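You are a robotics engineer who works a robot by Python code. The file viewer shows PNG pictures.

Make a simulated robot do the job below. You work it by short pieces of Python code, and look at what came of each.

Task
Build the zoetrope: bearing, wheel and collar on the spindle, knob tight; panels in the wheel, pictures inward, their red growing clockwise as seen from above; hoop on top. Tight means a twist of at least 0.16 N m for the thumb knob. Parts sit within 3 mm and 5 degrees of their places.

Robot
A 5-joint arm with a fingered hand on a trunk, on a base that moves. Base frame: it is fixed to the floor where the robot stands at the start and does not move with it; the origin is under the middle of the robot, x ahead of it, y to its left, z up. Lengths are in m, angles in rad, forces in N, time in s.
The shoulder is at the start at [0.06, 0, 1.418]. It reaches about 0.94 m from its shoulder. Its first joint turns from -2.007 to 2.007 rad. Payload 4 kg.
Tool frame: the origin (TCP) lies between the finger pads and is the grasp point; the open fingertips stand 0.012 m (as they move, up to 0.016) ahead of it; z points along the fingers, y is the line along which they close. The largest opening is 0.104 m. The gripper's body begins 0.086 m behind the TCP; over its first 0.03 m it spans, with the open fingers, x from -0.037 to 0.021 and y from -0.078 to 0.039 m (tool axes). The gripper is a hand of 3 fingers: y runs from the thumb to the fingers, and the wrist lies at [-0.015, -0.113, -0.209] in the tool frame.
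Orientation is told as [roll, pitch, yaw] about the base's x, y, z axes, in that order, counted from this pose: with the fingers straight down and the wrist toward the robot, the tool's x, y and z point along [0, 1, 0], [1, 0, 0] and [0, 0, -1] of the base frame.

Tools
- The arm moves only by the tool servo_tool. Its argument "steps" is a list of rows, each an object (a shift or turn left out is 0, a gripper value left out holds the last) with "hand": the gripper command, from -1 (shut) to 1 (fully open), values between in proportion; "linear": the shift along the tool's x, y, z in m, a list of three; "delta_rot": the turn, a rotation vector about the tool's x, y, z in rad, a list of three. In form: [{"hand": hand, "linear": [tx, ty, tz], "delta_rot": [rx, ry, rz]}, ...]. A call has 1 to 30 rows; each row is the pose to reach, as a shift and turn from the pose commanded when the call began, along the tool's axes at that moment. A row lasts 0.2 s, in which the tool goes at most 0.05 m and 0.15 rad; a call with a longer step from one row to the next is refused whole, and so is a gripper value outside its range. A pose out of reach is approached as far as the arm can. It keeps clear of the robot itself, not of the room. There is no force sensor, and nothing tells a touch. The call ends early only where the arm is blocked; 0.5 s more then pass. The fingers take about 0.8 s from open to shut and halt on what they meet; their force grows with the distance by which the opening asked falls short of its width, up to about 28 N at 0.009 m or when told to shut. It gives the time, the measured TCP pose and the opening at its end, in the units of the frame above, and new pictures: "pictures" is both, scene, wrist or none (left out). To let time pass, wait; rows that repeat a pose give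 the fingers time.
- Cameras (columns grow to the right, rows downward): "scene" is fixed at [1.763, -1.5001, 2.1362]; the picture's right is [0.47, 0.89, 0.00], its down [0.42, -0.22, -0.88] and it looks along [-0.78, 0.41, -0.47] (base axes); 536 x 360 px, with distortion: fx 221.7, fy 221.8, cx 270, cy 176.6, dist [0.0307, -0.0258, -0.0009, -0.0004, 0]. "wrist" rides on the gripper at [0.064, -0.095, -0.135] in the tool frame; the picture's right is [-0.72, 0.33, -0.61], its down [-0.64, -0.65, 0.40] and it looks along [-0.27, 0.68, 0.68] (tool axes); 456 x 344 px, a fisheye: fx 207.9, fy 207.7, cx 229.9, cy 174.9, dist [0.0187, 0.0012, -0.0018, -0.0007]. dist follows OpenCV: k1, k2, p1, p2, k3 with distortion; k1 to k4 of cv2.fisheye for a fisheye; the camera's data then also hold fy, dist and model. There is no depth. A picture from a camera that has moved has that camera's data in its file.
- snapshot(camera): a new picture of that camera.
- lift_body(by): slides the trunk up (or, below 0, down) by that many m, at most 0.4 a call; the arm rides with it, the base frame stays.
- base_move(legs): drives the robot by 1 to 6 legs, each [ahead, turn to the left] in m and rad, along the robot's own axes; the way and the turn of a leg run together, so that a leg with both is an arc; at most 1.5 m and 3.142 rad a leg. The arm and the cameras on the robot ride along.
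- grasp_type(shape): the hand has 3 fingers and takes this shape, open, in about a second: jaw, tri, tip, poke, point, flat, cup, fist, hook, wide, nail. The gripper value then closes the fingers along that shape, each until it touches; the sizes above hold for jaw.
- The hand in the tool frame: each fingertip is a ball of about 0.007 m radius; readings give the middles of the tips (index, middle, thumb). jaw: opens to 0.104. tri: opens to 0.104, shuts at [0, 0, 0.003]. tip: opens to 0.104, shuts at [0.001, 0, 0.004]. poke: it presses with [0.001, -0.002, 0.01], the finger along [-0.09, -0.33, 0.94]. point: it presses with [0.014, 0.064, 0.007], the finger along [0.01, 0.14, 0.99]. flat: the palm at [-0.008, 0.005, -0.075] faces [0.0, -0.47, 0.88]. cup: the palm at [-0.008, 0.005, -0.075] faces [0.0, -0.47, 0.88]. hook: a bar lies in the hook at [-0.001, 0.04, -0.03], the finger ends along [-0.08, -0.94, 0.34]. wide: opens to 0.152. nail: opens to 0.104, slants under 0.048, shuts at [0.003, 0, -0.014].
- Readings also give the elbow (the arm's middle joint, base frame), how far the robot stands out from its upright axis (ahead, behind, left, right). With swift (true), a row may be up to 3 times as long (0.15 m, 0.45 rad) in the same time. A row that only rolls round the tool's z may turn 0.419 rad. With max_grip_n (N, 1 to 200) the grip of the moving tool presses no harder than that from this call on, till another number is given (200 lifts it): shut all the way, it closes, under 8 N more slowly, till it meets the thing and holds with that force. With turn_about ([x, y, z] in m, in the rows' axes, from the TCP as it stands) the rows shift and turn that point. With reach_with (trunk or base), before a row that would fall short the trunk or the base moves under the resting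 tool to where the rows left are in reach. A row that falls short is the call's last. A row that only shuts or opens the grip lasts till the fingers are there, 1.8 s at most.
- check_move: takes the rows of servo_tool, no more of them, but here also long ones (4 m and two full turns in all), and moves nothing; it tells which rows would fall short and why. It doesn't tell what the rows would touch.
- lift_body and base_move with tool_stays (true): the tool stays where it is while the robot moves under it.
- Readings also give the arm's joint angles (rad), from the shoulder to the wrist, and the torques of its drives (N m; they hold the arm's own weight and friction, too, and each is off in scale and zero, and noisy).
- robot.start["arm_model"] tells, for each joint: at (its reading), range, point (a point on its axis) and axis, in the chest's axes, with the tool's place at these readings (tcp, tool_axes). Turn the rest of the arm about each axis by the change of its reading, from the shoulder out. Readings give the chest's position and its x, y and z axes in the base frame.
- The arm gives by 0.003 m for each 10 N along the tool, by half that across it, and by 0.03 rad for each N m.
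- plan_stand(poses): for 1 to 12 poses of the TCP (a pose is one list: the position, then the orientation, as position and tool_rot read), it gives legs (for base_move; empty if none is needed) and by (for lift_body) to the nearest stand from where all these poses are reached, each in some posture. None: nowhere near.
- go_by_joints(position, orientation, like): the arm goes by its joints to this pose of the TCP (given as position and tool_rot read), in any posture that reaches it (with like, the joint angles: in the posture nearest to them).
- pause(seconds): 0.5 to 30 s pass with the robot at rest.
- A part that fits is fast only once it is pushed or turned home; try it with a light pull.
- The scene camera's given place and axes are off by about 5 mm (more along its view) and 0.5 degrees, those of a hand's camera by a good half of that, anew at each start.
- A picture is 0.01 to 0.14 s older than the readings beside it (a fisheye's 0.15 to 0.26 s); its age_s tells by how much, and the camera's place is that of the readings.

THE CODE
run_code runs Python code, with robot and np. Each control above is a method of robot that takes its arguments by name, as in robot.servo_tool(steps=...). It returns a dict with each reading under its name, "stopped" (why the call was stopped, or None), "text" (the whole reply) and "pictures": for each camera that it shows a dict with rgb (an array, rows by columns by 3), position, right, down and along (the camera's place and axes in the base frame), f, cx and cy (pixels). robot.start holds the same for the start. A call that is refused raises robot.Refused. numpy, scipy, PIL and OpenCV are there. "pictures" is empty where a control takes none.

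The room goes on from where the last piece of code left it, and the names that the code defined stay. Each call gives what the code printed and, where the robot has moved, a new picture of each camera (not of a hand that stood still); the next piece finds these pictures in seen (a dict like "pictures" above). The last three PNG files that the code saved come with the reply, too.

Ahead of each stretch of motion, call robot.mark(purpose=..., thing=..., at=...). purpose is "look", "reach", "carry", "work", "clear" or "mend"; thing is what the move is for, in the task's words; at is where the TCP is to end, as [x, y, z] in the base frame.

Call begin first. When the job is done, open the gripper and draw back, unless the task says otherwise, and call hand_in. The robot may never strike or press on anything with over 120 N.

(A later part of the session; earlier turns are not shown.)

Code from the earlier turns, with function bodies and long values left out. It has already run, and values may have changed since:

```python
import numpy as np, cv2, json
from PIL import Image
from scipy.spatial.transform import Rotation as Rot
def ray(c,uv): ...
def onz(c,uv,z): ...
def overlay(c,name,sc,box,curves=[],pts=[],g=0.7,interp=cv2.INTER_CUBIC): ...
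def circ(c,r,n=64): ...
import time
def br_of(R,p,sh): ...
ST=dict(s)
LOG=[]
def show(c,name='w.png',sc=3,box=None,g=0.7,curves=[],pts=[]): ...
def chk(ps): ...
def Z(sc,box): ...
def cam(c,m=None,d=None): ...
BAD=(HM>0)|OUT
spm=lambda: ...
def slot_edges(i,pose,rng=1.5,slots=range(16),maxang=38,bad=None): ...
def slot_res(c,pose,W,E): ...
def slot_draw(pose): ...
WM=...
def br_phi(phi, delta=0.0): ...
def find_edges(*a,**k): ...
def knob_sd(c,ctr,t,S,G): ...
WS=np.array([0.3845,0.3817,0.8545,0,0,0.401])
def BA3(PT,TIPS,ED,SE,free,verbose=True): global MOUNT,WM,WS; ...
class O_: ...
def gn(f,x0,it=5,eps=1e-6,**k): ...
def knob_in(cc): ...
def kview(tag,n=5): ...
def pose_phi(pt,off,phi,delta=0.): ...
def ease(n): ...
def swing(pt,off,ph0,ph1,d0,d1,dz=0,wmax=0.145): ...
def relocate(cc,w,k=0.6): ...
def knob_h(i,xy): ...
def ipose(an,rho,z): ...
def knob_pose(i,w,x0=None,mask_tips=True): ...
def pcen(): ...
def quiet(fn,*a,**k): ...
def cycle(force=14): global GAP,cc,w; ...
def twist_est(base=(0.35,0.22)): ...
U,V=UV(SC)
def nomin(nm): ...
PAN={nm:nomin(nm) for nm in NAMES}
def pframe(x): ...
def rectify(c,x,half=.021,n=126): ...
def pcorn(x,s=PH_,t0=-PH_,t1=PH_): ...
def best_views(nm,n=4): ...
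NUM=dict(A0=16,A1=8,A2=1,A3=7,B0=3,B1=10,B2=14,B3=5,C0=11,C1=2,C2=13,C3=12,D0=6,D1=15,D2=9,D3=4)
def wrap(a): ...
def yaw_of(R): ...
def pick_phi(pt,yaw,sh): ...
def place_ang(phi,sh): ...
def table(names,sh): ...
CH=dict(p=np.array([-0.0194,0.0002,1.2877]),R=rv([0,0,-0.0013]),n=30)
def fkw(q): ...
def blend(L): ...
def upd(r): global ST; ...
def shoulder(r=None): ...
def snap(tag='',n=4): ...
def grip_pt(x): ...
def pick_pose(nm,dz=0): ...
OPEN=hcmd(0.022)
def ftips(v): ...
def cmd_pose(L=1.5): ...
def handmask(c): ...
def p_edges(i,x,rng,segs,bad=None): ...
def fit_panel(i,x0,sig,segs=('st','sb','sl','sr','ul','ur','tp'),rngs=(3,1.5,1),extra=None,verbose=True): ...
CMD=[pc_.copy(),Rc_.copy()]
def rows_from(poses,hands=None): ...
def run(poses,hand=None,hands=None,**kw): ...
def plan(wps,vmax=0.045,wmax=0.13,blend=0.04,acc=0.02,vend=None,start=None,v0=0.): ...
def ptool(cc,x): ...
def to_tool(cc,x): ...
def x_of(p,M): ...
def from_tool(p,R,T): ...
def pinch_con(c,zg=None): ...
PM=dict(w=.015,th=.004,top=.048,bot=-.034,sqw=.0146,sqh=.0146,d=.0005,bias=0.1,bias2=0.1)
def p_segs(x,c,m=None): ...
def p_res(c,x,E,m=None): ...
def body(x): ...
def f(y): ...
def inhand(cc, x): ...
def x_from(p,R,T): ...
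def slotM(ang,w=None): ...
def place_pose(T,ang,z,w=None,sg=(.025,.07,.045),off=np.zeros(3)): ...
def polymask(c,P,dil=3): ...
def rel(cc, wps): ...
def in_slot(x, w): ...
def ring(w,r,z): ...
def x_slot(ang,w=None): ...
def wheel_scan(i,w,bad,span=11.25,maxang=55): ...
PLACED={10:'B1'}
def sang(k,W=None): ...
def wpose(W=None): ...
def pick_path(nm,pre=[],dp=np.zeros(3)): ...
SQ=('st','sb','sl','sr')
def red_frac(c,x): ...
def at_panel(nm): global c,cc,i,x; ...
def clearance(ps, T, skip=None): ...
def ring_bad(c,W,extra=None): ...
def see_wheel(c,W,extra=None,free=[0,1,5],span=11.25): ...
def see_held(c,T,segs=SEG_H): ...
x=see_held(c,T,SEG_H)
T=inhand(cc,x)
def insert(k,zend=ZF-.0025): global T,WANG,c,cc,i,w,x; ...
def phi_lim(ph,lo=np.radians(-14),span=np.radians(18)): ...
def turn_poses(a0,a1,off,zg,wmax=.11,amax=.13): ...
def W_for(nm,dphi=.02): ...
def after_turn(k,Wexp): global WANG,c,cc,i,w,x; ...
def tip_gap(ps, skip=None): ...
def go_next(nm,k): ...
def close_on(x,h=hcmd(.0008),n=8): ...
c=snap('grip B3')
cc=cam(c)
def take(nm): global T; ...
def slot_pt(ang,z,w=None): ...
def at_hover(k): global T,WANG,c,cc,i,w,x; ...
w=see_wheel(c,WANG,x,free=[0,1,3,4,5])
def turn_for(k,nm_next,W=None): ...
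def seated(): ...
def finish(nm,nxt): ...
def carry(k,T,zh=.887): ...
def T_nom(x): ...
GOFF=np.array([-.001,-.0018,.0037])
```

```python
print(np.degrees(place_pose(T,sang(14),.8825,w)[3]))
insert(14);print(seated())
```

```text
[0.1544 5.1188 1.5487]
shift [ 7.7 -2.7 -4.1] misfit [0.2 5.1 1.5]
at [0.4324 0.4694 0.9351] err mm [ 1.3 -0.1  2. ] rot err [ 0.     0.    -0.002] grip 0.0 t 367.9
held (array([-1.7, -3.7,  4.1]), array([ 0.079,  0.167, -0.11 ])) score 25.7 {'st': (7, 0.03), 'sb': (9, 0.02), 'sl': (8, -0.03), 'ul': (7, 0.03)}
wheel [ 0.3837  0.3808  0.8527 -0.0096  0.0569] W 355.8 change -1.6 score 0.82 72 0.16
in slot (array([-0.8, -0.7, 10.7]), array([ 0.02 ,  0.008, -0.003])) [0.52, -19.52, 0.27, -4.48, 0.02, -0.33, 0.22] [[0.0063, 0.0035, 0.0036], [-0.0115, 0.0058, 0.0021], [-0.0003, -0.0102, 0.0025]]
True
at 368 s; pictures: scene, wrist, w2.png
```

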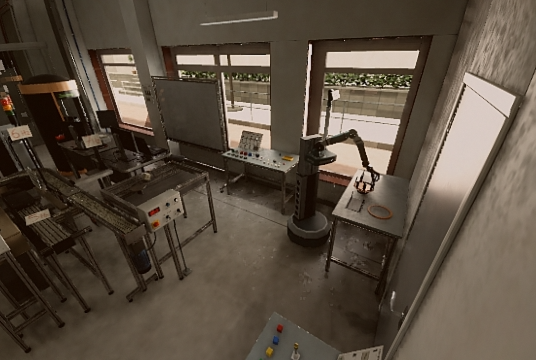

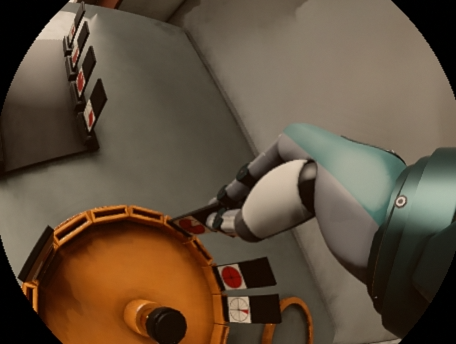

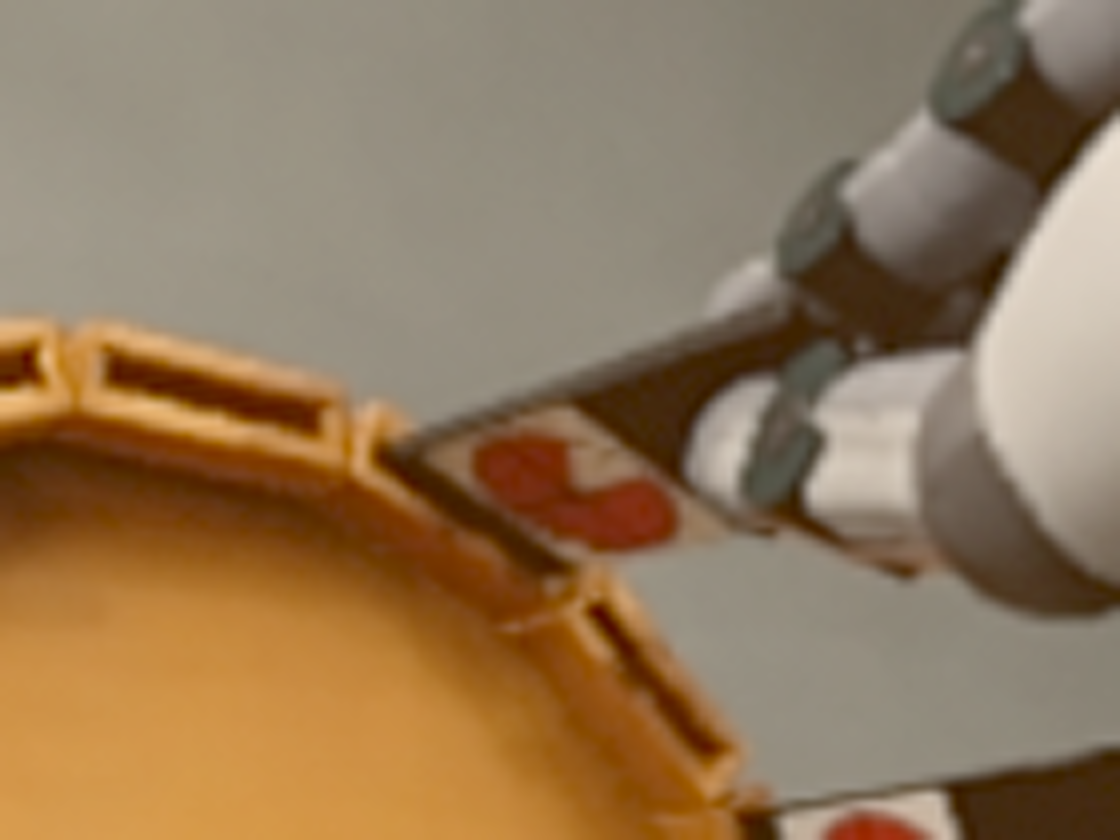

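```python
PLACED[14]='B2';ok=turn_for(14,'A3');print(ok)
Image.open('w.png').resize((912,688)).save('w3.png')
if ok: go_next('A3',14)
```

```text
turn [63.3 12.5] rows 12 end yaw 14.4 d0 [ 0.003 -0.003 -0.001 -0.055  0.126]
at [0.4839 0.4034 0.9352] err mm [ 0.8 -0.3  0.6] rot err [ 0.001  0.    -0.003] grip 0.0 t 370.7
wheel [0.3844 0.3814 0.8527 0.032  0.0216] W 308.3 change 0.7 score 1.09 99 0.23
in slot (array([0.3, 1. , 8.3]), array([-0.   ,  0.058,  0.012])) in tool (array([-2.2, -3.2,  4. ]), array([ 0.02 , -0.264, -0.035])) [[0.0063, 0.0035, 0.0036], [-0.0115, 0.0058, 0.0021], [0.0001, -0.0111, 0.0041]]
True
rows 11 gap 5.4
at [0.4324 0.1618 0.8836] err mm [-0.6  0.4 -0.2] rot err [-0.     0.002  0.001] grip 0.0226 t 374.8
panel d [-1.5  0.4 -0.1] [-0.    -0.     0.004] {'st': (5, np.float64(-0.02)), 'sb': (9, np.float64(-0.01)), 'sl': (8, np.float64(0.0)), 'sr': (2, np.float64(0.04))}
in tool (array([-1.6, -2. ,  3.4]), array([-0.001,  0.129,  0.007])) red [11.7, 11.6] expected 12
at 375 s; pictures: scene, wrist, w3.png, w.png
```

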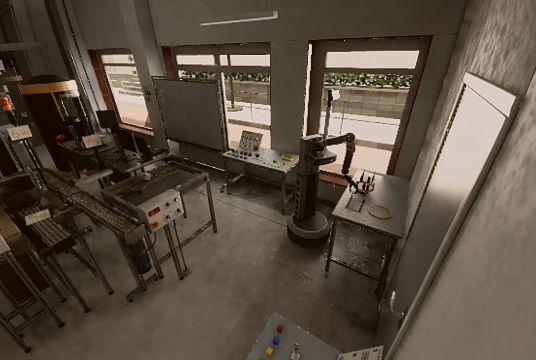

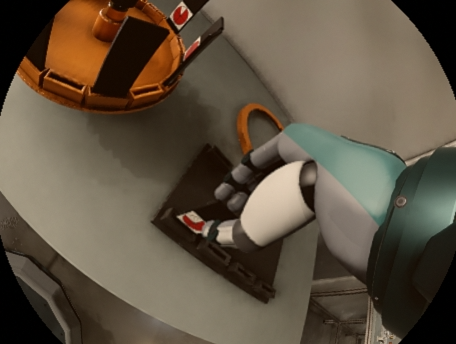

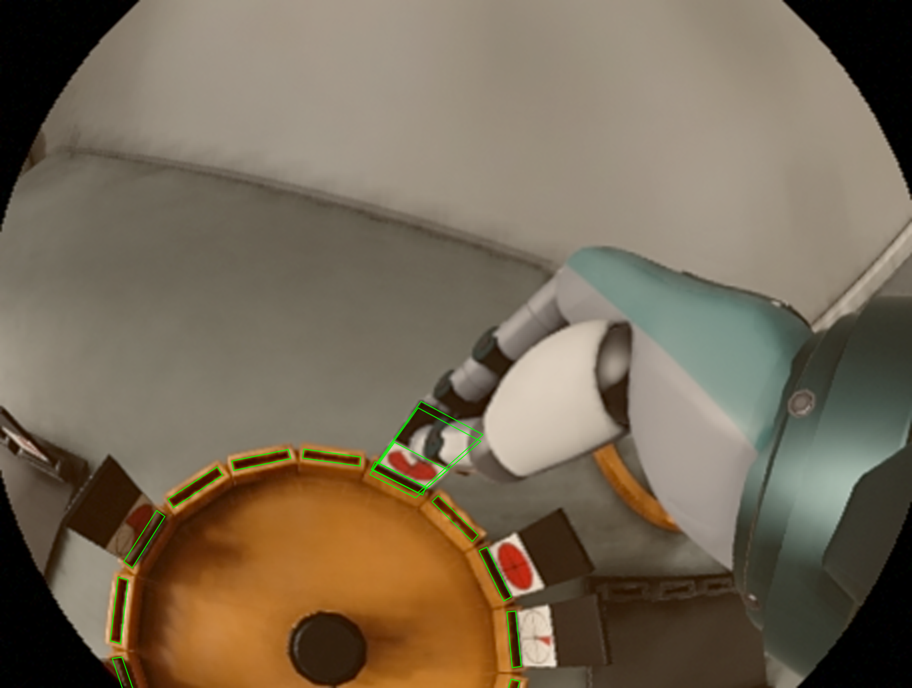

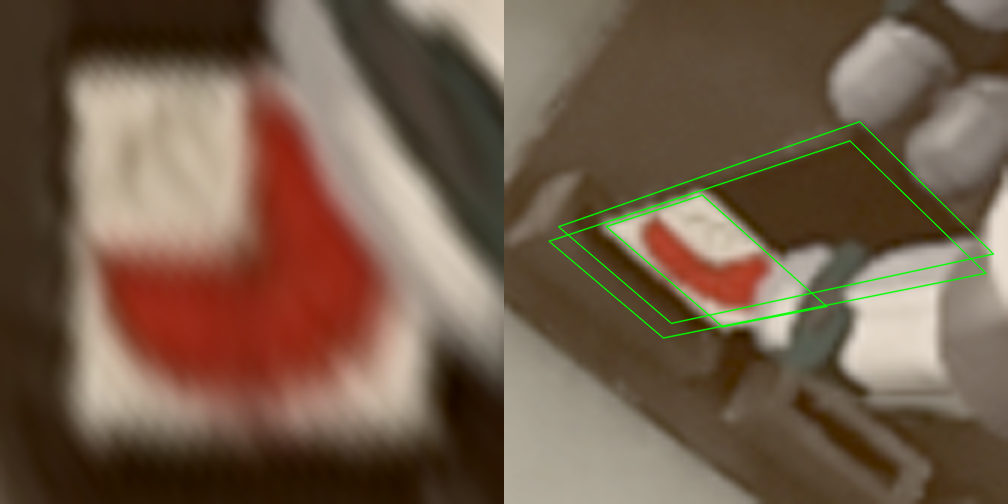

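```python
close_on(x);assert ST['grip_width']<.004
take('A3')
print(ST['stands out'],ST['robot x, y, heading'],ST['chest position'],ST['chest axes'],CH)
```

```text
at [0.433  0.162  0.8842] err mm [-0.   0.6  0.4] rot err [0.001 0.001 0.   ] grip 0.0 t 376.5
[[0.0062, 0.0046, 0.005], [-0.0108, 0.0046, 0.0033], [0.0002, -0.0097, 0.0025]]
slot 60.8 misfit lean,side,yaw [0. 0. 0.]
rows 14 gap 20.0
at [0.4336 0.4691 0.9608] err mm [ 1.8  0.9 -0.6] rot err [-0.001  0.002 -0.001] grip 0.0014 t 379.7
held (array([-1.6, -2.2,  3.6]), array([0.056, 0.212, 0.006])) score 28.7 {'st': (6, -0.06), 'sb': (9, -0.21), 'sl': (7, 0.01), 'sr': (2, 0.13), 'lr': (5, -0.02), 'bt': (8, 0.1)}
wheel [ 0.3849  0.3821  0.8527 -0.0009  0.0194] W 307.6 change -0.8 score 0.87 95 0.3
over slot (array([ 4.6, -0.4, 35.2]), array([-0.006,  0.048, -0.01 ])) red [11.8, 11.8] for 12
[[0.0068, 0.0049, 0.0044], [-0.0108, 0.0057, 0.0039], [0.0003, -0.0097, 0.0028]]
[0.49, 0.286, 0.515, 0.326] [-0.0205, -0.0011, -0.0] [-0.0192, 0.0015, 1.288] [[1.0, -0.0006, -0.0001], [0.0006, 1.0, -0.0002], [0.0001, 0.0002, 1.0]] {'p': array([-0.0194,  0.0002,  1.2877]), 'R': array([[ 1.    ,  0.0013,  0.    ],
       [-0.0013,  1.    , -0.    ],
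       [-0.    ,  0.    ,  1.    ]]), 'n': 30}
at 380 s; pictures: scene, wrist, w.png, w2.png
```

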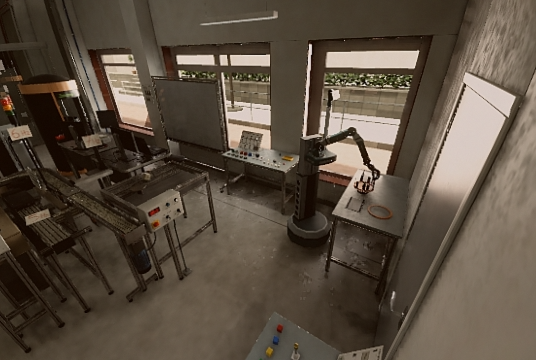

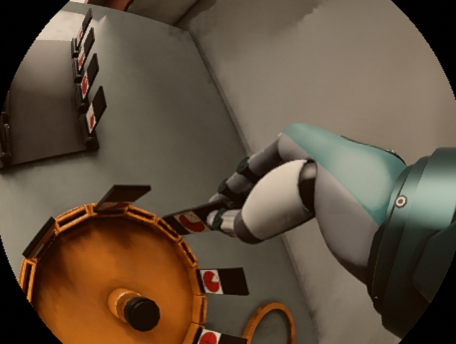

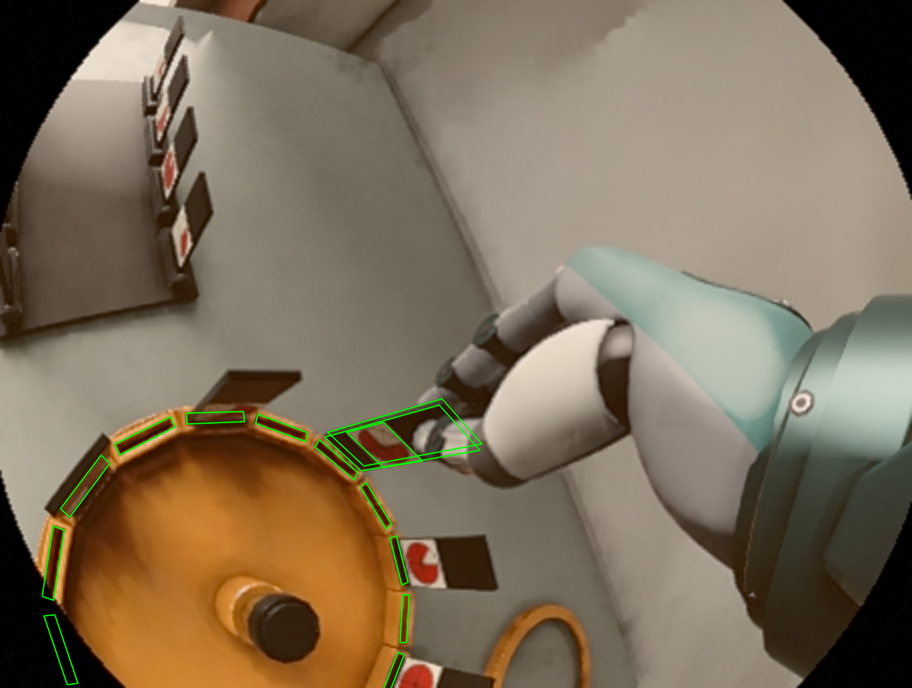

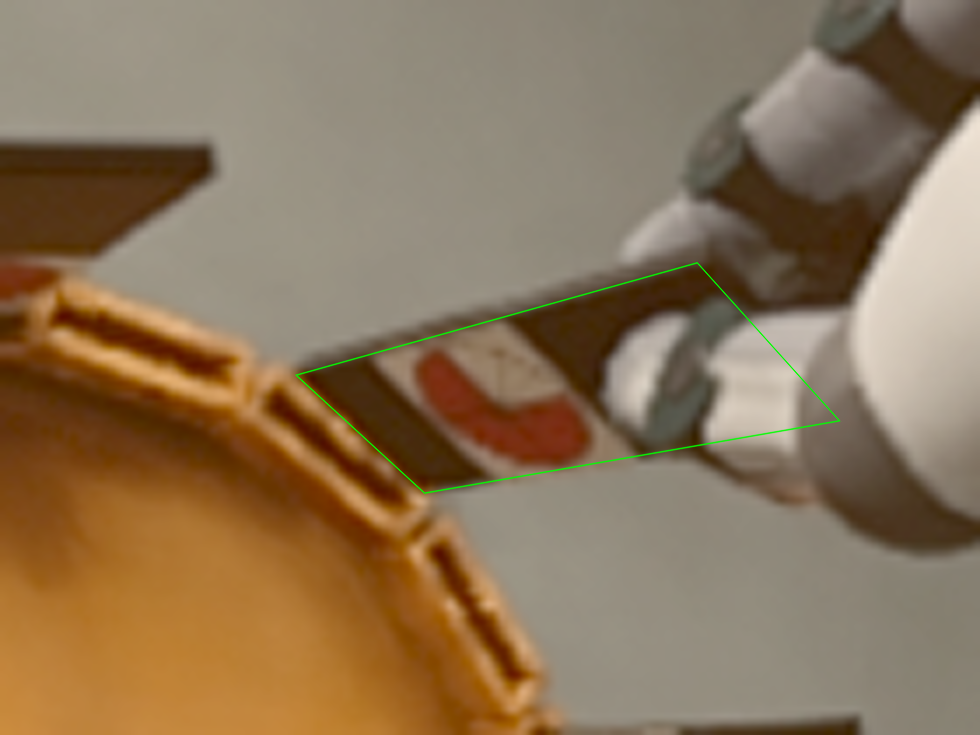

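```python
insert(12);print(seated())
Sc=robot.snapshot(camera='scene')['pictures']['scene'];A=[Sc['rgb'].astype(float)]+[robot.snapshot(camera='scene')['pictures']['scene']['rgb'].astype(float) for _ in range(5)]
Sc=dict(Sc);Sc['rgb']=np.round(np.mean(A,0)).astype(np.uint8)
uvw=lambda u,v,z:u*U+v*V+np.array([0,0,z])
L=[np.array([uvw(u,v,0) for u in np.linspace(-1.2,.97,12)]) for v in(.72,.9)]+[np.array([uvw(.97,.72,z) for z in np.linspace(0,2,9)]),circ(np.array([-.02,0,0]),.286) if 0 else np.array([[-.02+.286*np.cos(t),.286*np.sin(t),0] for t in np.linspace(0,6.3,30)])]
overlay(Sc,'w.png',7,np.array((215,110,420,290)),L,[],.6);overlay(Sc,'w3.png',7,np.array((215,110,420,290)),[],[],.5)
```

```text
shift [ 2.2 -1.6 -4.4] misfit [0.  1.6 0.5]
at [0.4353 0.4668 0.9332] err mm [1.3 0.3 0.4] rot err [ 0.001  0.001 -0.003] grip 0.0022 t 381.0
held (array([-1.8, -2.1,  3.6]), array([0.078, 0.201, 0.023])) score 25.8 {'st': (8, -0.0), 'sb': (9, 0.01), 'sl': (8, -0.01), 'ul': (5, 0.01)}
wheel [ 0.3843  0.3808  0.8527 -0.0165  0.0365] W 307.6 change 0.1 score 0.67 47 0.14
in slot (array([-1. , -0.6,  9.4]), array([ 0.005,  0.01 , -0.013])) [0.35, -20.96, 0.46, -4.48, -0.03, -0.51, 0.22] [[0.0068, 0.0049, 0.0044], [-0.01, 0.0042, 0.004], [0.0008, -0.009, 0.0021]]
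True
at 381 s; pictures: scene, wrist, w2.png, w.png, w3.png
```

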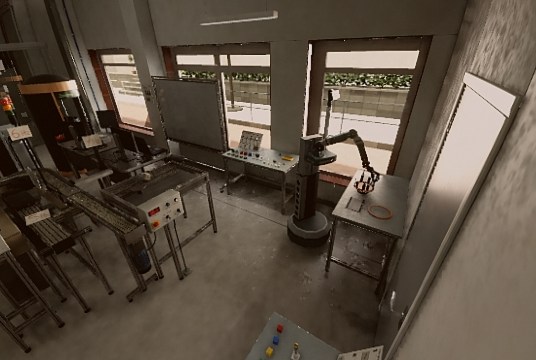

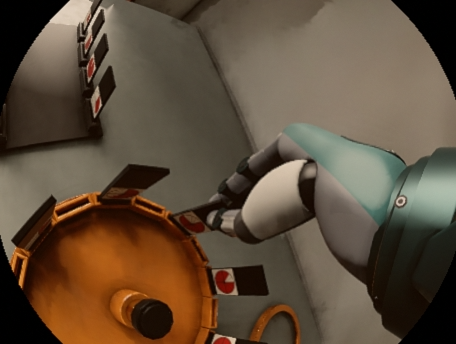

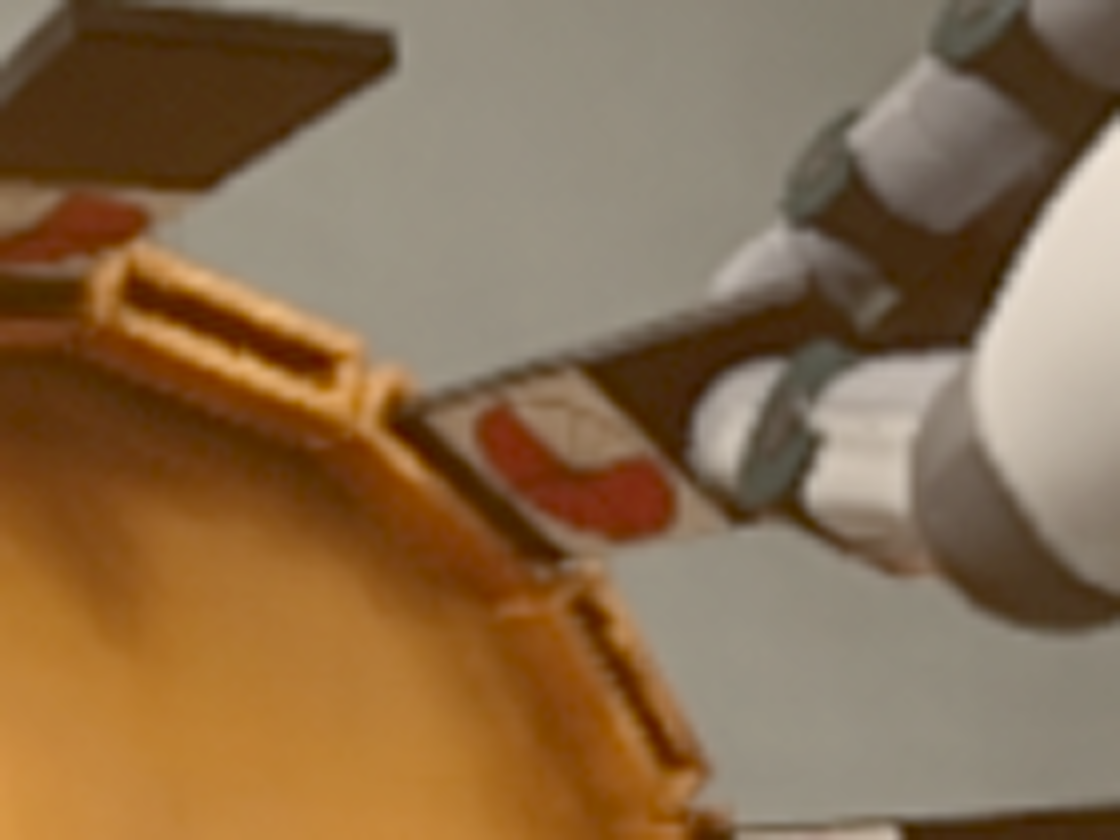

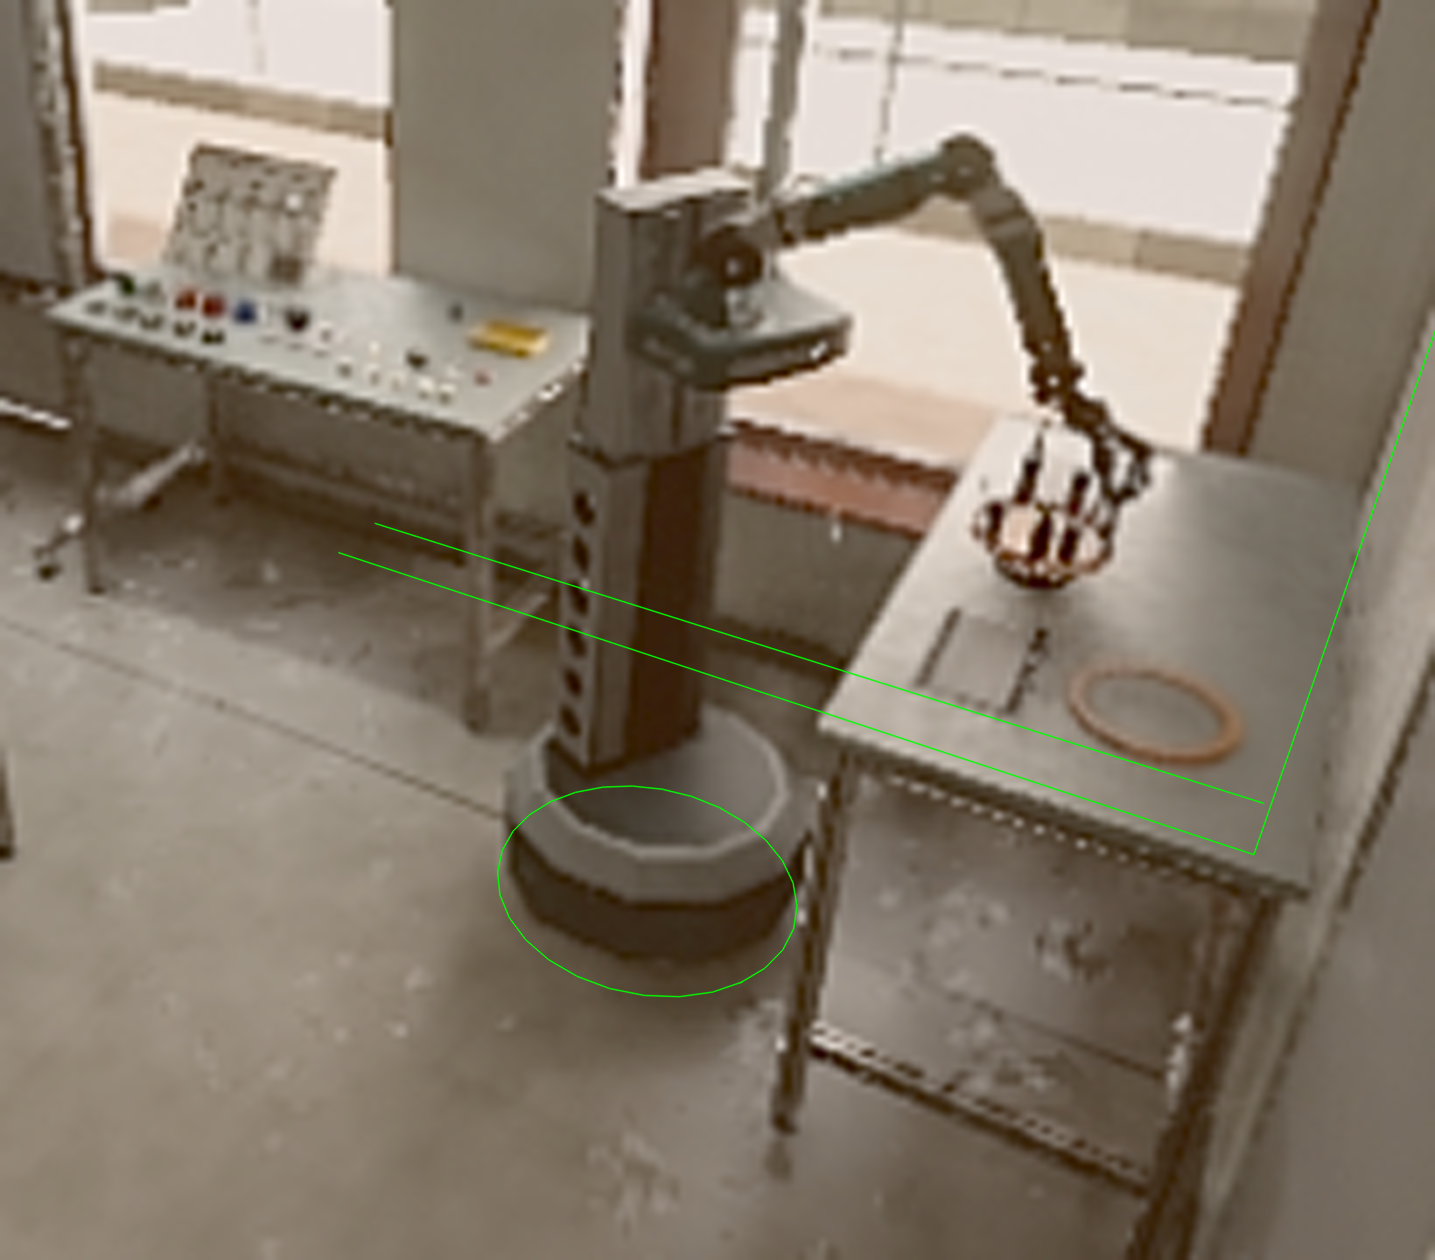

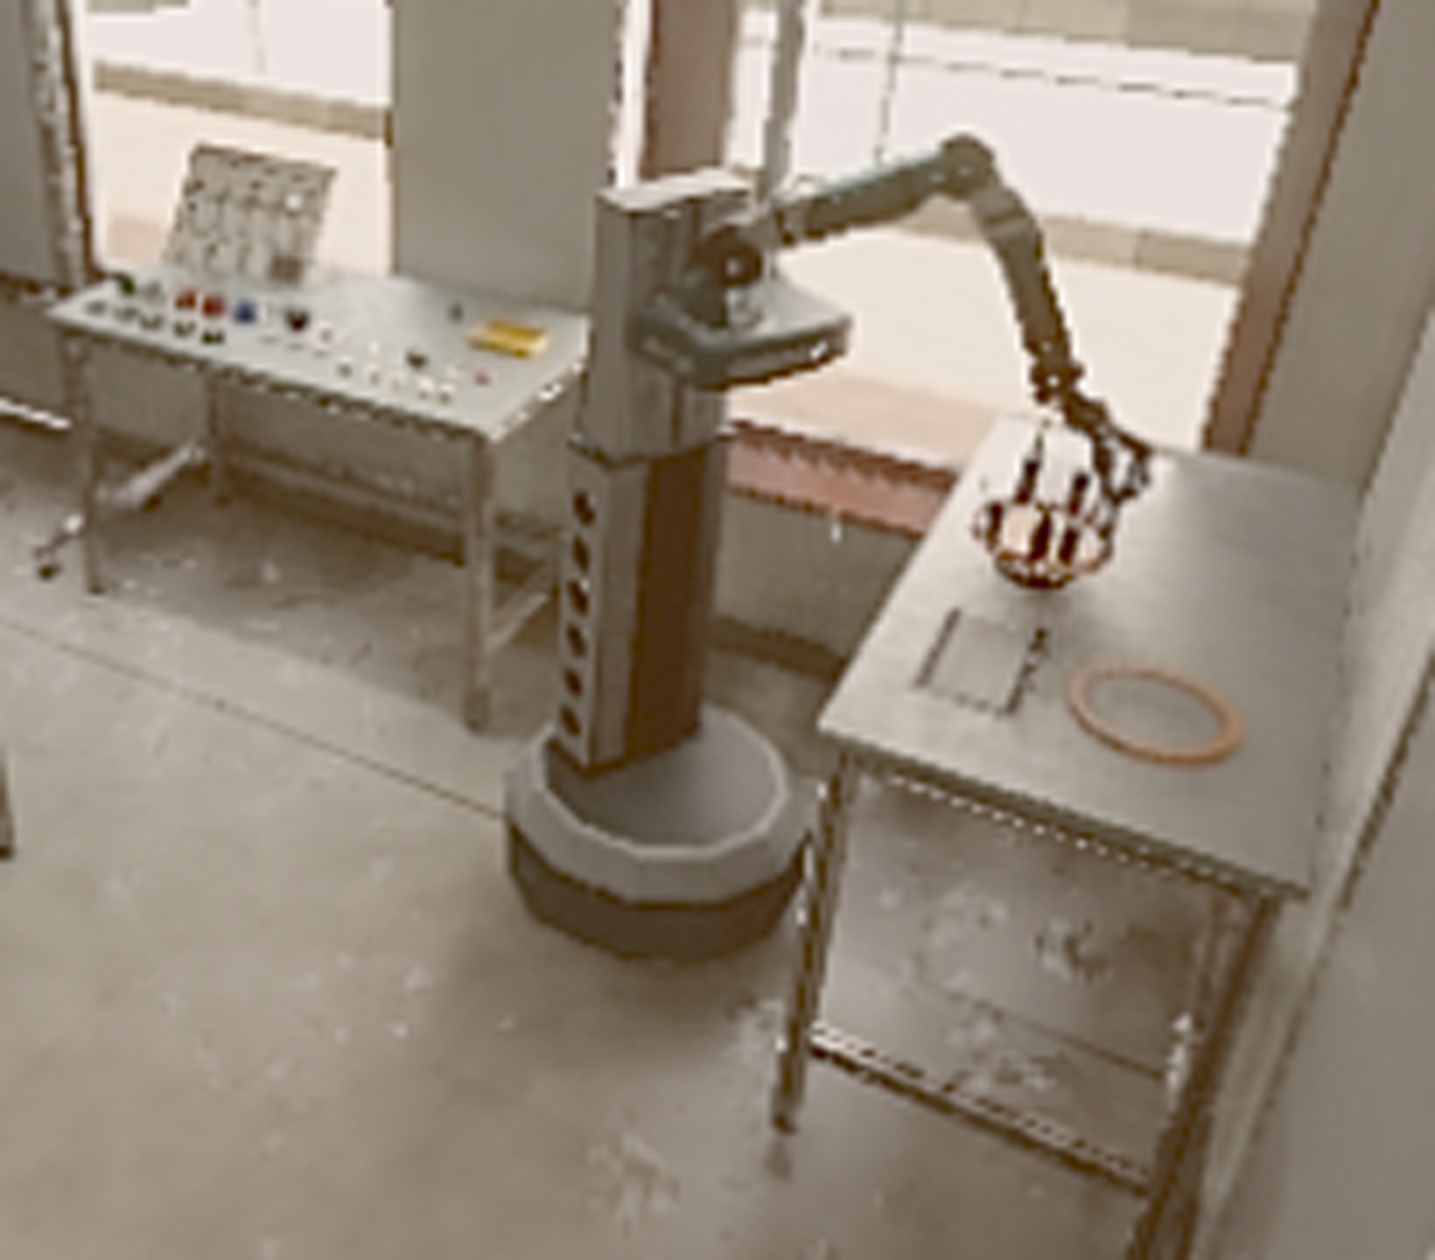

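```python
PLACED[12]='A3'
def on_u(c,uv,u0):
    d=ray(c,uv);return c['position']+d*(u0-c['position']@U)/(d@U)
j8=[n for n,l in enumerate(LOG) if l['tag']=='hover 8'][0]
obs=[(50,(1000,318)),(j8,(850,75)),(20,(690,20))]
for j,p in obs:
    cj=cam(LOG[j]);uv=(np.array(p)+.5)/3-.5;P=on_u(cj,uv,.97);print(j,np.round([P@U,P@V,P[2]],3),np.round([cj['position']@U,cj['position']@V],2))
zz=Z(7,(215,110))
for nm,p,z in[('desk leg foot',(478,728),0),('desk top corner',(492,432),.8),('desk top far',(590,345),.8),('desk left leg',(95,590),0),('wall foot',(780,660),0),('table leg',(783,1130),0),('table corner',(820,722),.8),('table left corner',(1005,415),.8)]:
    P=onz(Sc,zz(*p),z);print(nm,np.round([P@U,P@V],3))
for shuv in[(.02,.42),(.02,.52),(0.04,.60)]:
    print(shuv);table([n for n in PAN if n[0] in 'CD'],uvw(*shuv,CH['p'][2]))
```

```text
50 [0.97  0.801 1.033] [0.36 0.1 ]
79 [0.97  0.793 0.986] [0.45 0.21]
20 [0.97  0.786 0.848] [0.41 0.14]
desk leg foot [-0.524  0.26 ]
desk top corner [-0.458  0.151]
desk top far [-0.476  0.62 ]
desk left leg [-1.621  0.242]
wall foot [-0.044  0.863]
table leg [ 0.4   -0.395]
table corner [ 0.354 -0.393]
table left corner [0.349 0.736]
(0.02, 0.42)
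W   26.2 gap  68.4 C1 # 2 phi   2.6 slot at    3.7  wrist dist 0.378 0.339 0.583 now off 3.2
W   57.1 gap  30.9 D3 # 4 phi  -6.0 slot at  -10.4  wrist dist 0.489 0.459 0.578 now off -10.9
W  121.9 gap  64.8 D0 # 6 phi   6.1 slot at    9.4  wrist dist 0.487 0.458 0.582 now off 9.0
W  122.2 gap   0.2 C3 # 7 phi  -7.5 slot at  -12.8  wrist dist 0.384 0.345 0.576 now off 9.2
W  176.2 gap  54.0 D2 # 9 phi  -2.0 slot at   -3.8  wrist dist 0.484 0.455 0.582 now off -4.3
W  236.9 gap  60.7 C0 #11 phi   7.6 slot at   11.9  wrist dist 0.382 0.344 0.581 now off -11.1
W  265.4 gap  28.5 C2 #13 phi  -2.5 slot at   -4.6  wrist dist 0.378 0.340 0.582 now off -5.1
W  317.8 gap  52.5 D1 #15 phi   2.1 slot at    2.8  wrist dist 0.484 0.455 0.583 now off 2.3
(0.02, 0.52)
W   32.6 gap  71.1 C1 # 2 phi  11.7 slot at   10.1  wrist dist 0.388 0.350 0.630 now off 9.6
W   61.1 gap  28.6 D3 # 4 phi   1.2 slot at   -6.4  wrist dist 0.484 0.454 0.637 now off -6.8
W  125.1 gap  64.0 D0 # 6 phi  13.4 slot at   12.6  wrist dist 0.503 0.475 0.628 now off -10.4
W  129.1 gap   4.0 C3 # 7 phi   1.5 slot at   -5.9  wrist dist 0.377 0.339 0.637 now off -6.4
W  180.1 gap  51.0 D2 # 9 phi   5.2 slot at    0.1  wrist dist 0.486 0.457 0.636 now off -0.3
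W  242.4 gap  62.3 C0 #11 phi  16.8 slot at   17.4  wrist dist 0.399 0.362 0.622 now off -5.6
W  272.2 gap  29.8 C2 #13 phi   6.6 slot at    2.2  wrist dist 0.380 0.342 0.636 now off 1.8
W  321.5 gap  49.3 D1 #15 phi   9.3 slot at    6.5  wrist dist 0.493 0.464 0.633 now off 6.0
(0.04, 0.6)
W   37.3 gap  73.0 C1 # 2 phi  20.0 slot at   14.8  wrist dist 0.389 0.350 0.652 now off -8.2
W   64.3 gap  27.0 D3 # 4 phi   7.2 slot at   -3.2  wrist dist 0.471 0.440 0.671 now off -3.7
W  127.5 gap  63.2 D0 # 6 phi  20.1 slot at   15.0  wrist dist 0.506 0.477 0.651 now off -8.0
W  134.7 gap   7.2 C3 # 7 phi   9.1 slot at   -0.3  wrist dist 0.366 0.326 0.669 now off -0.8
W  183.2 gap  48.5 D2 # 9 phi  11.4 slot at    3.2  wrist dist 0.479 0.449 0.667 now off 2.7
W  246.4 gap  63.2 C0 #11 phi  25.6 slot at   21.4  wrist dist 0.407 0.368 0.639 now off -1.6
W  277.5 gap  31.1 C2 #13 phi  14.5 slot at    7.5  wrist dist 0.376 0.336 0.662 now off 7.1
W  324.3 gap  46.7 D1 #15 phi  15.7 slot at    9.3  wrist dist 0.491 0.461 0.660 now off 8.8
at 381 s; pictures: none, as the robot has not moved
```

```python
BT=uvw(-.038,.40,0);HT=np.radians(45);SH2=BT+np.array([.06*np.cos(HT),.06*np.sin(HT),CH['p'][2]])
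def W_for(nm,dphi=.02,sh=None):
    sh=shoulder() if sh is None else sh;pt=grip_pt(PAN[nm]);ph=pick_phi(pt,PAN[nm][3],sh);return place_ang(ph+dphi,sh)+(NUM[nm]-1)*np.pi/8
Wn=W_for('D1',sh=SH2);print(np.degrees(Wn)%360)
ok=turn_for(12,None,W=Wn);print(ok);Image.open('w.png').resize((912,688)).save('w3.png')
p0=CMD[0].copy();_,b0,r0,_=br_of(CMD[1],p0,shoulder())
gt=np.r_[shoulder()[:2]+.54*np.array([np.cos(-.255),np.sin(-.255)]),1.02];bt_,rt_,_=br_phi(.02)
ps=plan([(p0+[0,0,.07],b0,r0),(gt,bt_,rt_)],vmax=.048,wmax=.14,acc=.018,blend=.04);print(len(ps),tip_gap(ps),chk(ps))
```

```text
319.5459579616474
turn [60.1 74.7] rows 5 end yaw 75.1 d0 [ 0.002 -0.002 -0.001 -0.052 -0.022]
at [0.4094 0.478  0.9338] err mm [1.2 0.1 0.8] rot err [-0.002  0.001 -0.   ] grip 0.0027 t 382.5
wheel [0.3834 0.381  0.8527 0.0012 0.0043] W 310.0 change -9.5 score 0.69 20 0.41
in slot (array([ 1.1, -0.6,  8.2]), array([ 0.012,  0.073, -0.008])) in tool (array([-23.2,  -7.8,   9.8]), array([0.014, 0.39 , 0.228])) [[0.0062, 0.0063, 0.004], [-0.0106, 0.0051, 0.0032], [0.0012, -0.0099, 0.0032]]
False
17 9.3 True
at 382 s; pictures: scene, wrist, w.png, w3.png
```

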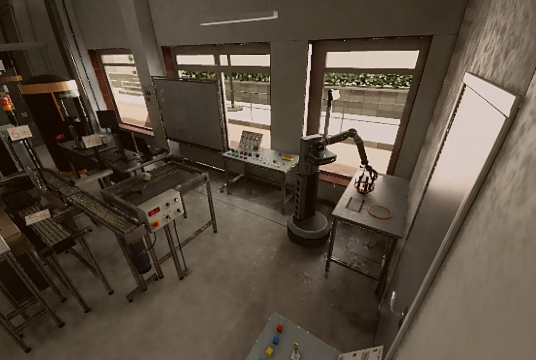

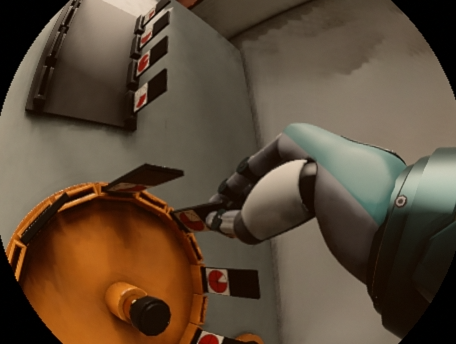

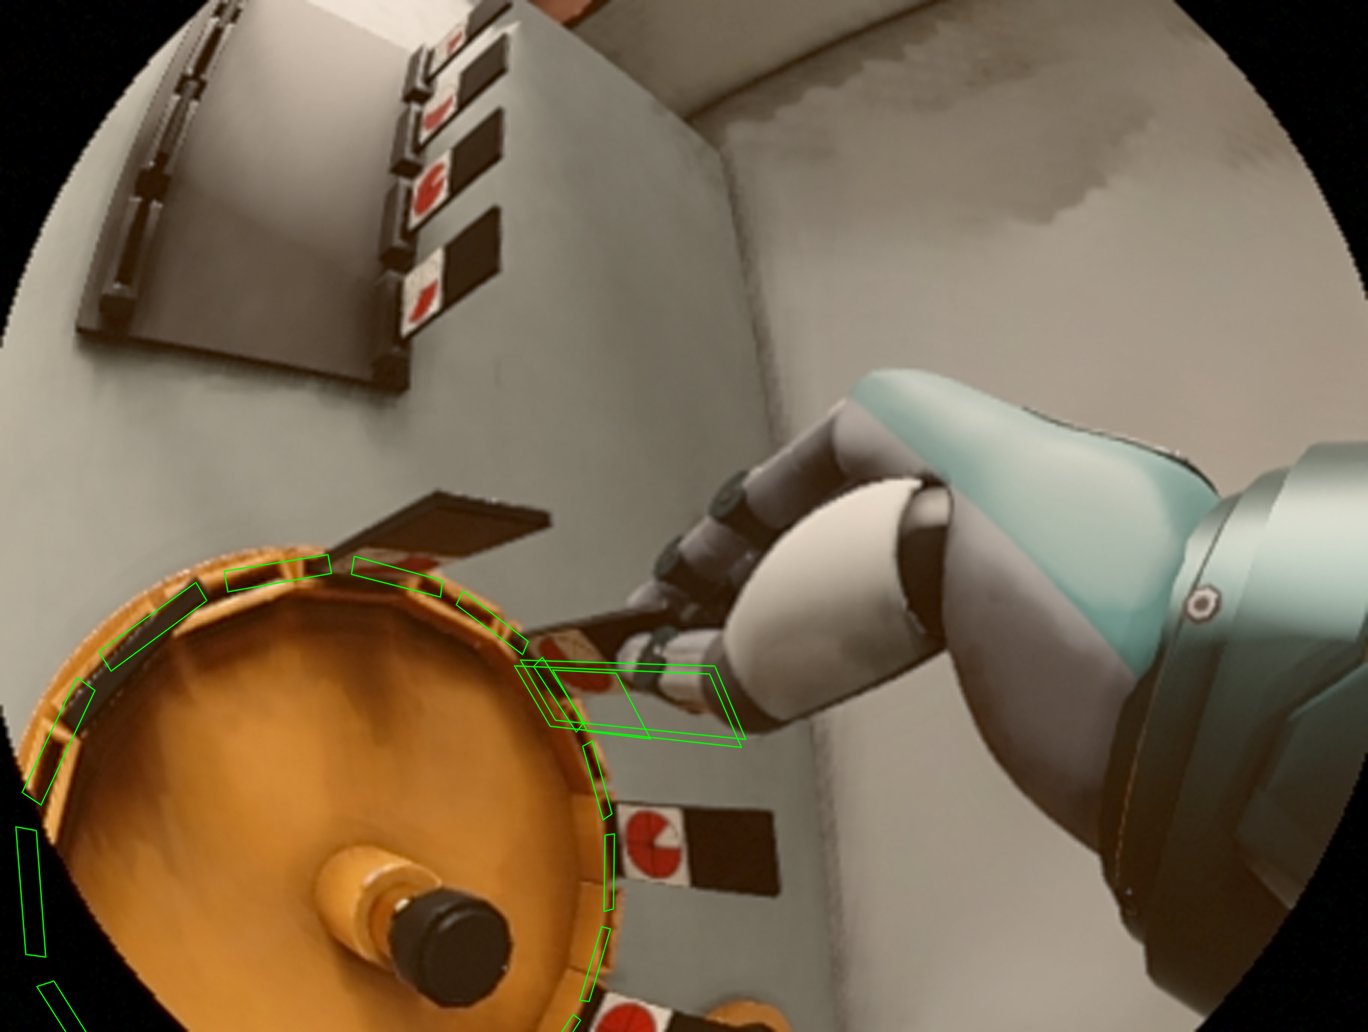

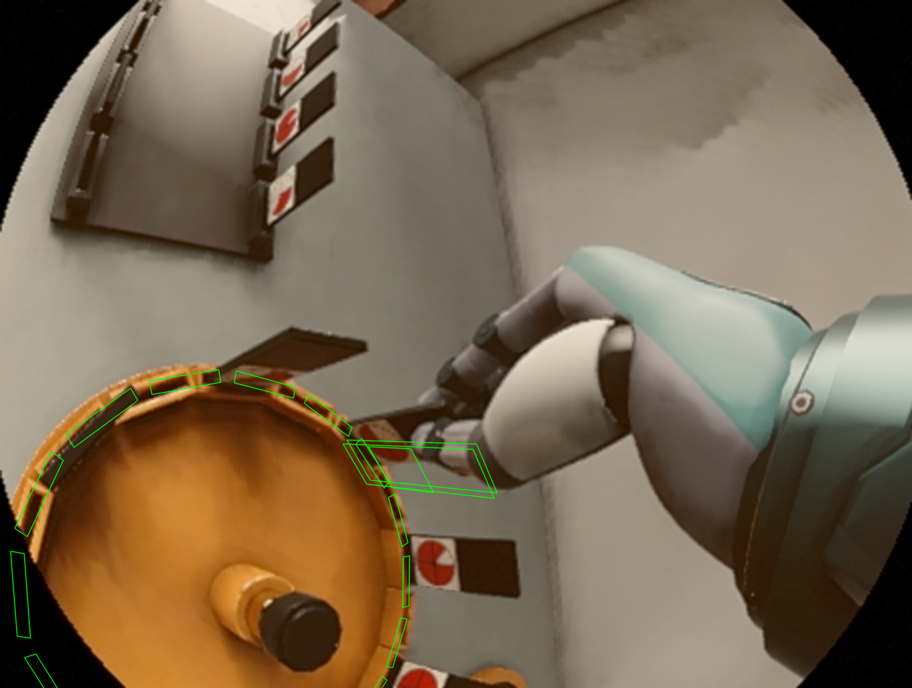

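```python
def x_of(p,M):
    e=Rot.from_matrix(M).as_euler('ZXY');return np.r_[p,wrap(e[0]+np.pi/2),e[1],e[2]]
def x_slot(ang,w=None):
    w=WS if w is None else w;M=slotM(ang,w);b=np.array(w[:3])+M[:,1]*WM['Rs']+M[:,2]*.0085
    return x_of(b-M[:,1]*(PM['d']+PM['th'])/2-M[:,2]*PM['bot'],M)
def wheel_feats(c,w,rng,skip=(),held=None,maxang=48):
    cc=cam(c);i=c['i'];hm=BAD|handmask(c)
    if held is not None: hm=hm|polymask(cc,np.vstack(body(held)),2)
    X={k:x_slot(sang(k,w[5]),w) for k in PLACED};Mk={k:polymask(cc,np.vstack(body(X[k])),2) for k in X};D={k:np.linalg.norm(X[k][:3]-cc['position']) for k in X}
    bad=hm.copy()
    for m in Mk.values(): bad|=m
    free=[(-(k-1))%16 for k in range(1,17) if k not in PLACED and k not in skip]
    E=slot_edges(i,w,rng,slots=free,bad=bad,maxang=maxang);EP={}
    for k in X:
        if k in skip: continue
        v=cc['position']-X[k][:3]
        if -v@pframe(X[k])[:,1]/D[k]<.25: continue
        b=hm.copy()
        for j in X:
            if D[j]<D[k]-.025 and abs(wrap(sang(j)-sang(k)))>.5: b|=Mk[j]
        e=p_edges(i,X[k],rng,SQ,b)
        if e: EP[k]=e
    return E,EP
def wheel_res(cc,w,E,EP):
    r=[slot_res(cc,w,WM,E)/.25*.6] if len(E) else []
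    for k,e in EP.items(): r+=[v/.5*min(1,np.sqrt(2/len(v))) for v in p_res(cc,x_slot(sang(k,w[5]),w),e).values()]
    return np.concatenate(r) if r else np.zeros(0)
WSIG=np.array([.002,.002,.0007,.02,.02,1])
def see_wheel(c,W,extra=None,free=None,span=4.5,skip=(),maxang=48):
    cc=cam(c);best=None;w00=wpose(W);w00[:3]+=WOFF
    def refine(w,rngs):
        for rng in rngs:
            E,EP=wheel_feats(c,w,rng,skip,extra,maxang);w=gn(lambda y:np.r_[wheel_res(cc,y,E,EP),(y-w00)/WSIG],w,2).x
        r=np.concatenate([slot_res(cc,w,WM,E)]+[v for k,e in EP.items() for v in p_res(cc,x_slot(sang(k,w[5]),w),e).values()]) if len(E) or EP else np.array([9.])
        return np.exp(-(r/.45)**2/2).sum(),w,E,EP,r
    for da in np.radians(np.arange(-span,span+.01,1.5)):
        try: o=refine(w00+[0,0,0,0,0,da],(3,1.5))
        except Exception as e: continue
        if best is None or o[0]>best[0]: best=o
    s_,w,E,EP,r=refine(best[1],(1.5,1.2))
    print('wheel',np.round(w[:5],4),'W',round(np.degrees(w[5])%360,1),'change',round(np.degrees(w[5]-W),1),'score',round(s_),'slot pts',len(E),'panels',list(EP),'rms',round(r.std(),2));return w
WOFF=np.array([-.0006,-.0004,0])
t0=time.time();x=see_held(c,T,('st','sb','sl','sr','ul'));w=see_wheel(c,Wn,x,skip=(12,));print(time.time()-t0);WANG=w[5];print(in_slot(x,w))
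def ring_draw(w): return sum([body(x_slot(sang(k,w[5]),w))[::2] for k in PLACED],[])+[q for n,q in enumerate(slot_draw(w)) if (-n)%16+1 not in PLACED]
show(cc,'w.png',3,curves=ring_draw(w))
```

```text
held (array([-2. , -2.4,  3.9]), array([0.025, 0.243, 0.056])) score 21.8 {'st': (5, 0.01), 'sb': (9, 0.01), 'sl': (8, -0.02), 'ul': (5, 0.02)}
wheel [ 0.3844  0.3805  0.8536 -0.0332 -0.0056] W 318.6 change -0.9 score 56 slot pts 45 panels [16, 14] rms 0.3
3.1177828311920166
(array([-0.5, -0.3,  9.1]), array([ 0.014, -0.056,  0.007]))
at 382 s; pictures: w.png
```

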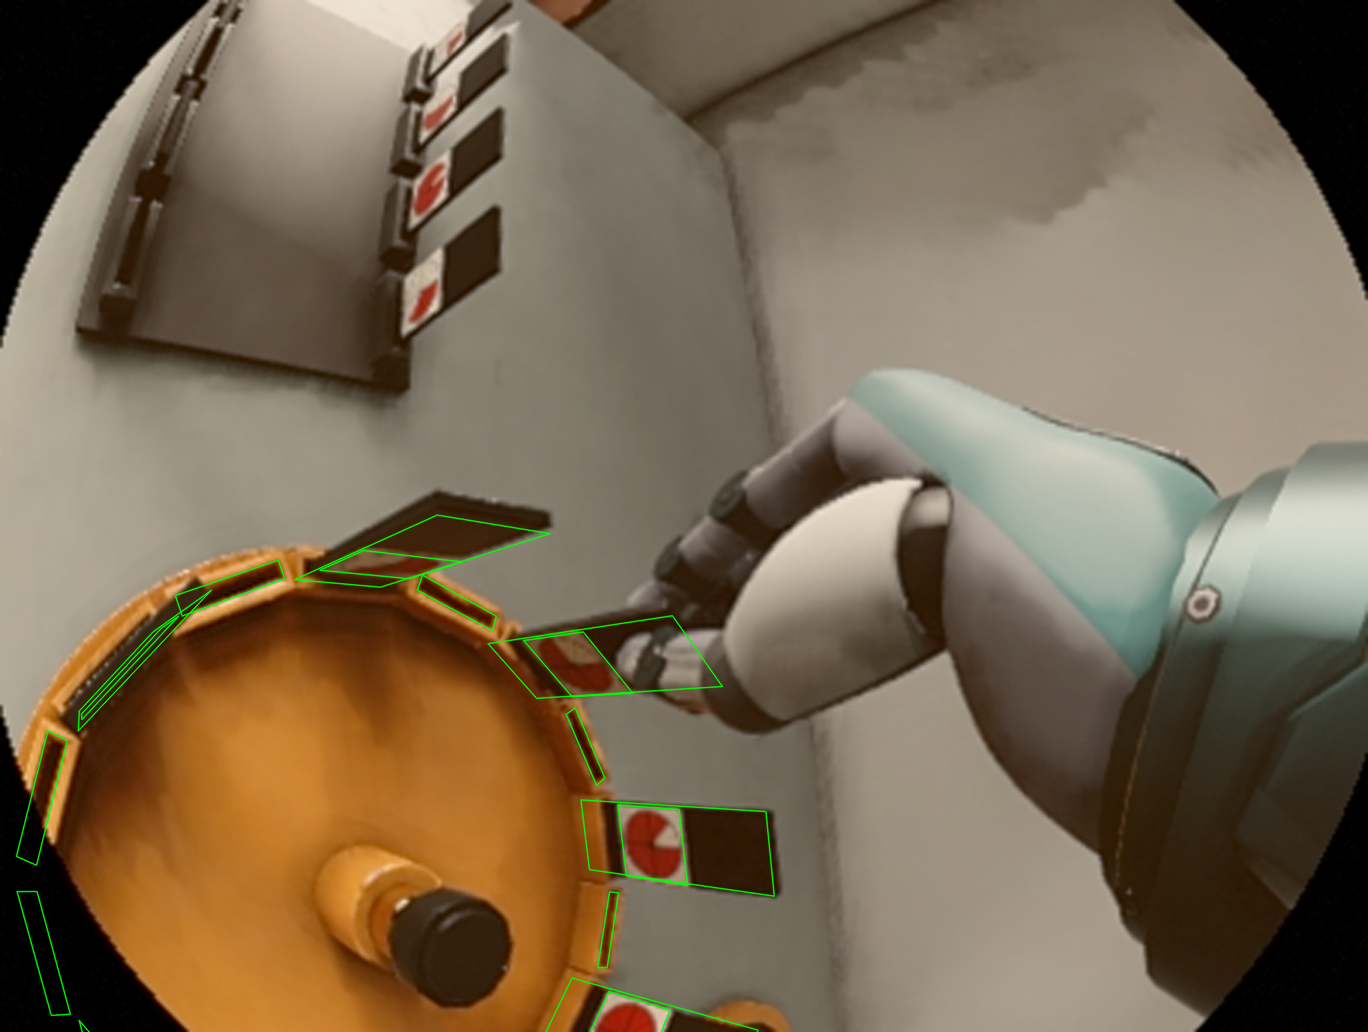

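```python
robot.mark(purpose='clear',thing='panel 12',at=[float(v) for v in gt])
quiet(run,[tuple(CMD)],hand=OPEN);run(ps,hand=OPEN)
bx=np.array([CH['p'][0],CH['p'][1]]);d=BT[:2]-bx;h1=wrap(np.arctan2(d[1],d[0])-np.pi);legs=[[0,float(h1)],[-float(np.linalg.norm(d)),0],[0,float(HT-h1)]];print(legs)
g,b_,r_=grip_pt(PAN['D1']),0,0
robot.mark(purpose='reach',thing='panel 15',at=[float(v) for v in g])
r=robot.base_move(legs=legs);print(r['text'])
```

```text
at [ 0.5633 -0.1358  1.0198] err mm [ 0.1  0.3 -0.2] rot err [-0.     0.003  0.002] grip 0.022 t 387.7
[[0, -0.9848389449258086], [-0.39058534750017454, 0], [0, 1.7702371083232569]]
clock: 396.8
position: [0.2736, 0.6433, 1.0205]
tool_rot: [-0.024, 0.001, 0.534]
grip_width: 0.022
shape: jaw
fingertips: [[0.006, 0.0183, 0.0042], [-0.01, 0.0173, 0.0024], [0.0, -0.0197, 0.0031]]
joint angles: [0.279, 0.665, 0.0, 2.023, 0.0, -0.19, -0.037]
joint torques: [0.27, -18.21, 0.8, -5.55, -0.01, -0.7, 0.24]
elbow: [0.0169, 0.485, 1.5319]
trunk travel left (down, up): [-0.801, 0.189]
robot x, y, heading: [-0.2335, 0.3271, 0.79]
stands out: [0.638, 0.286, 0.326, 0.326]
chest position: [-0.2346, 0.3267, 1.2878]
chest axes: [[0.7072, 0.707, 0.0], [-0.707, 0.7072, -0.0001], [-0.0001, 0.0001, 1.0]]
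at 397 s; pictures: scene, wrist
```

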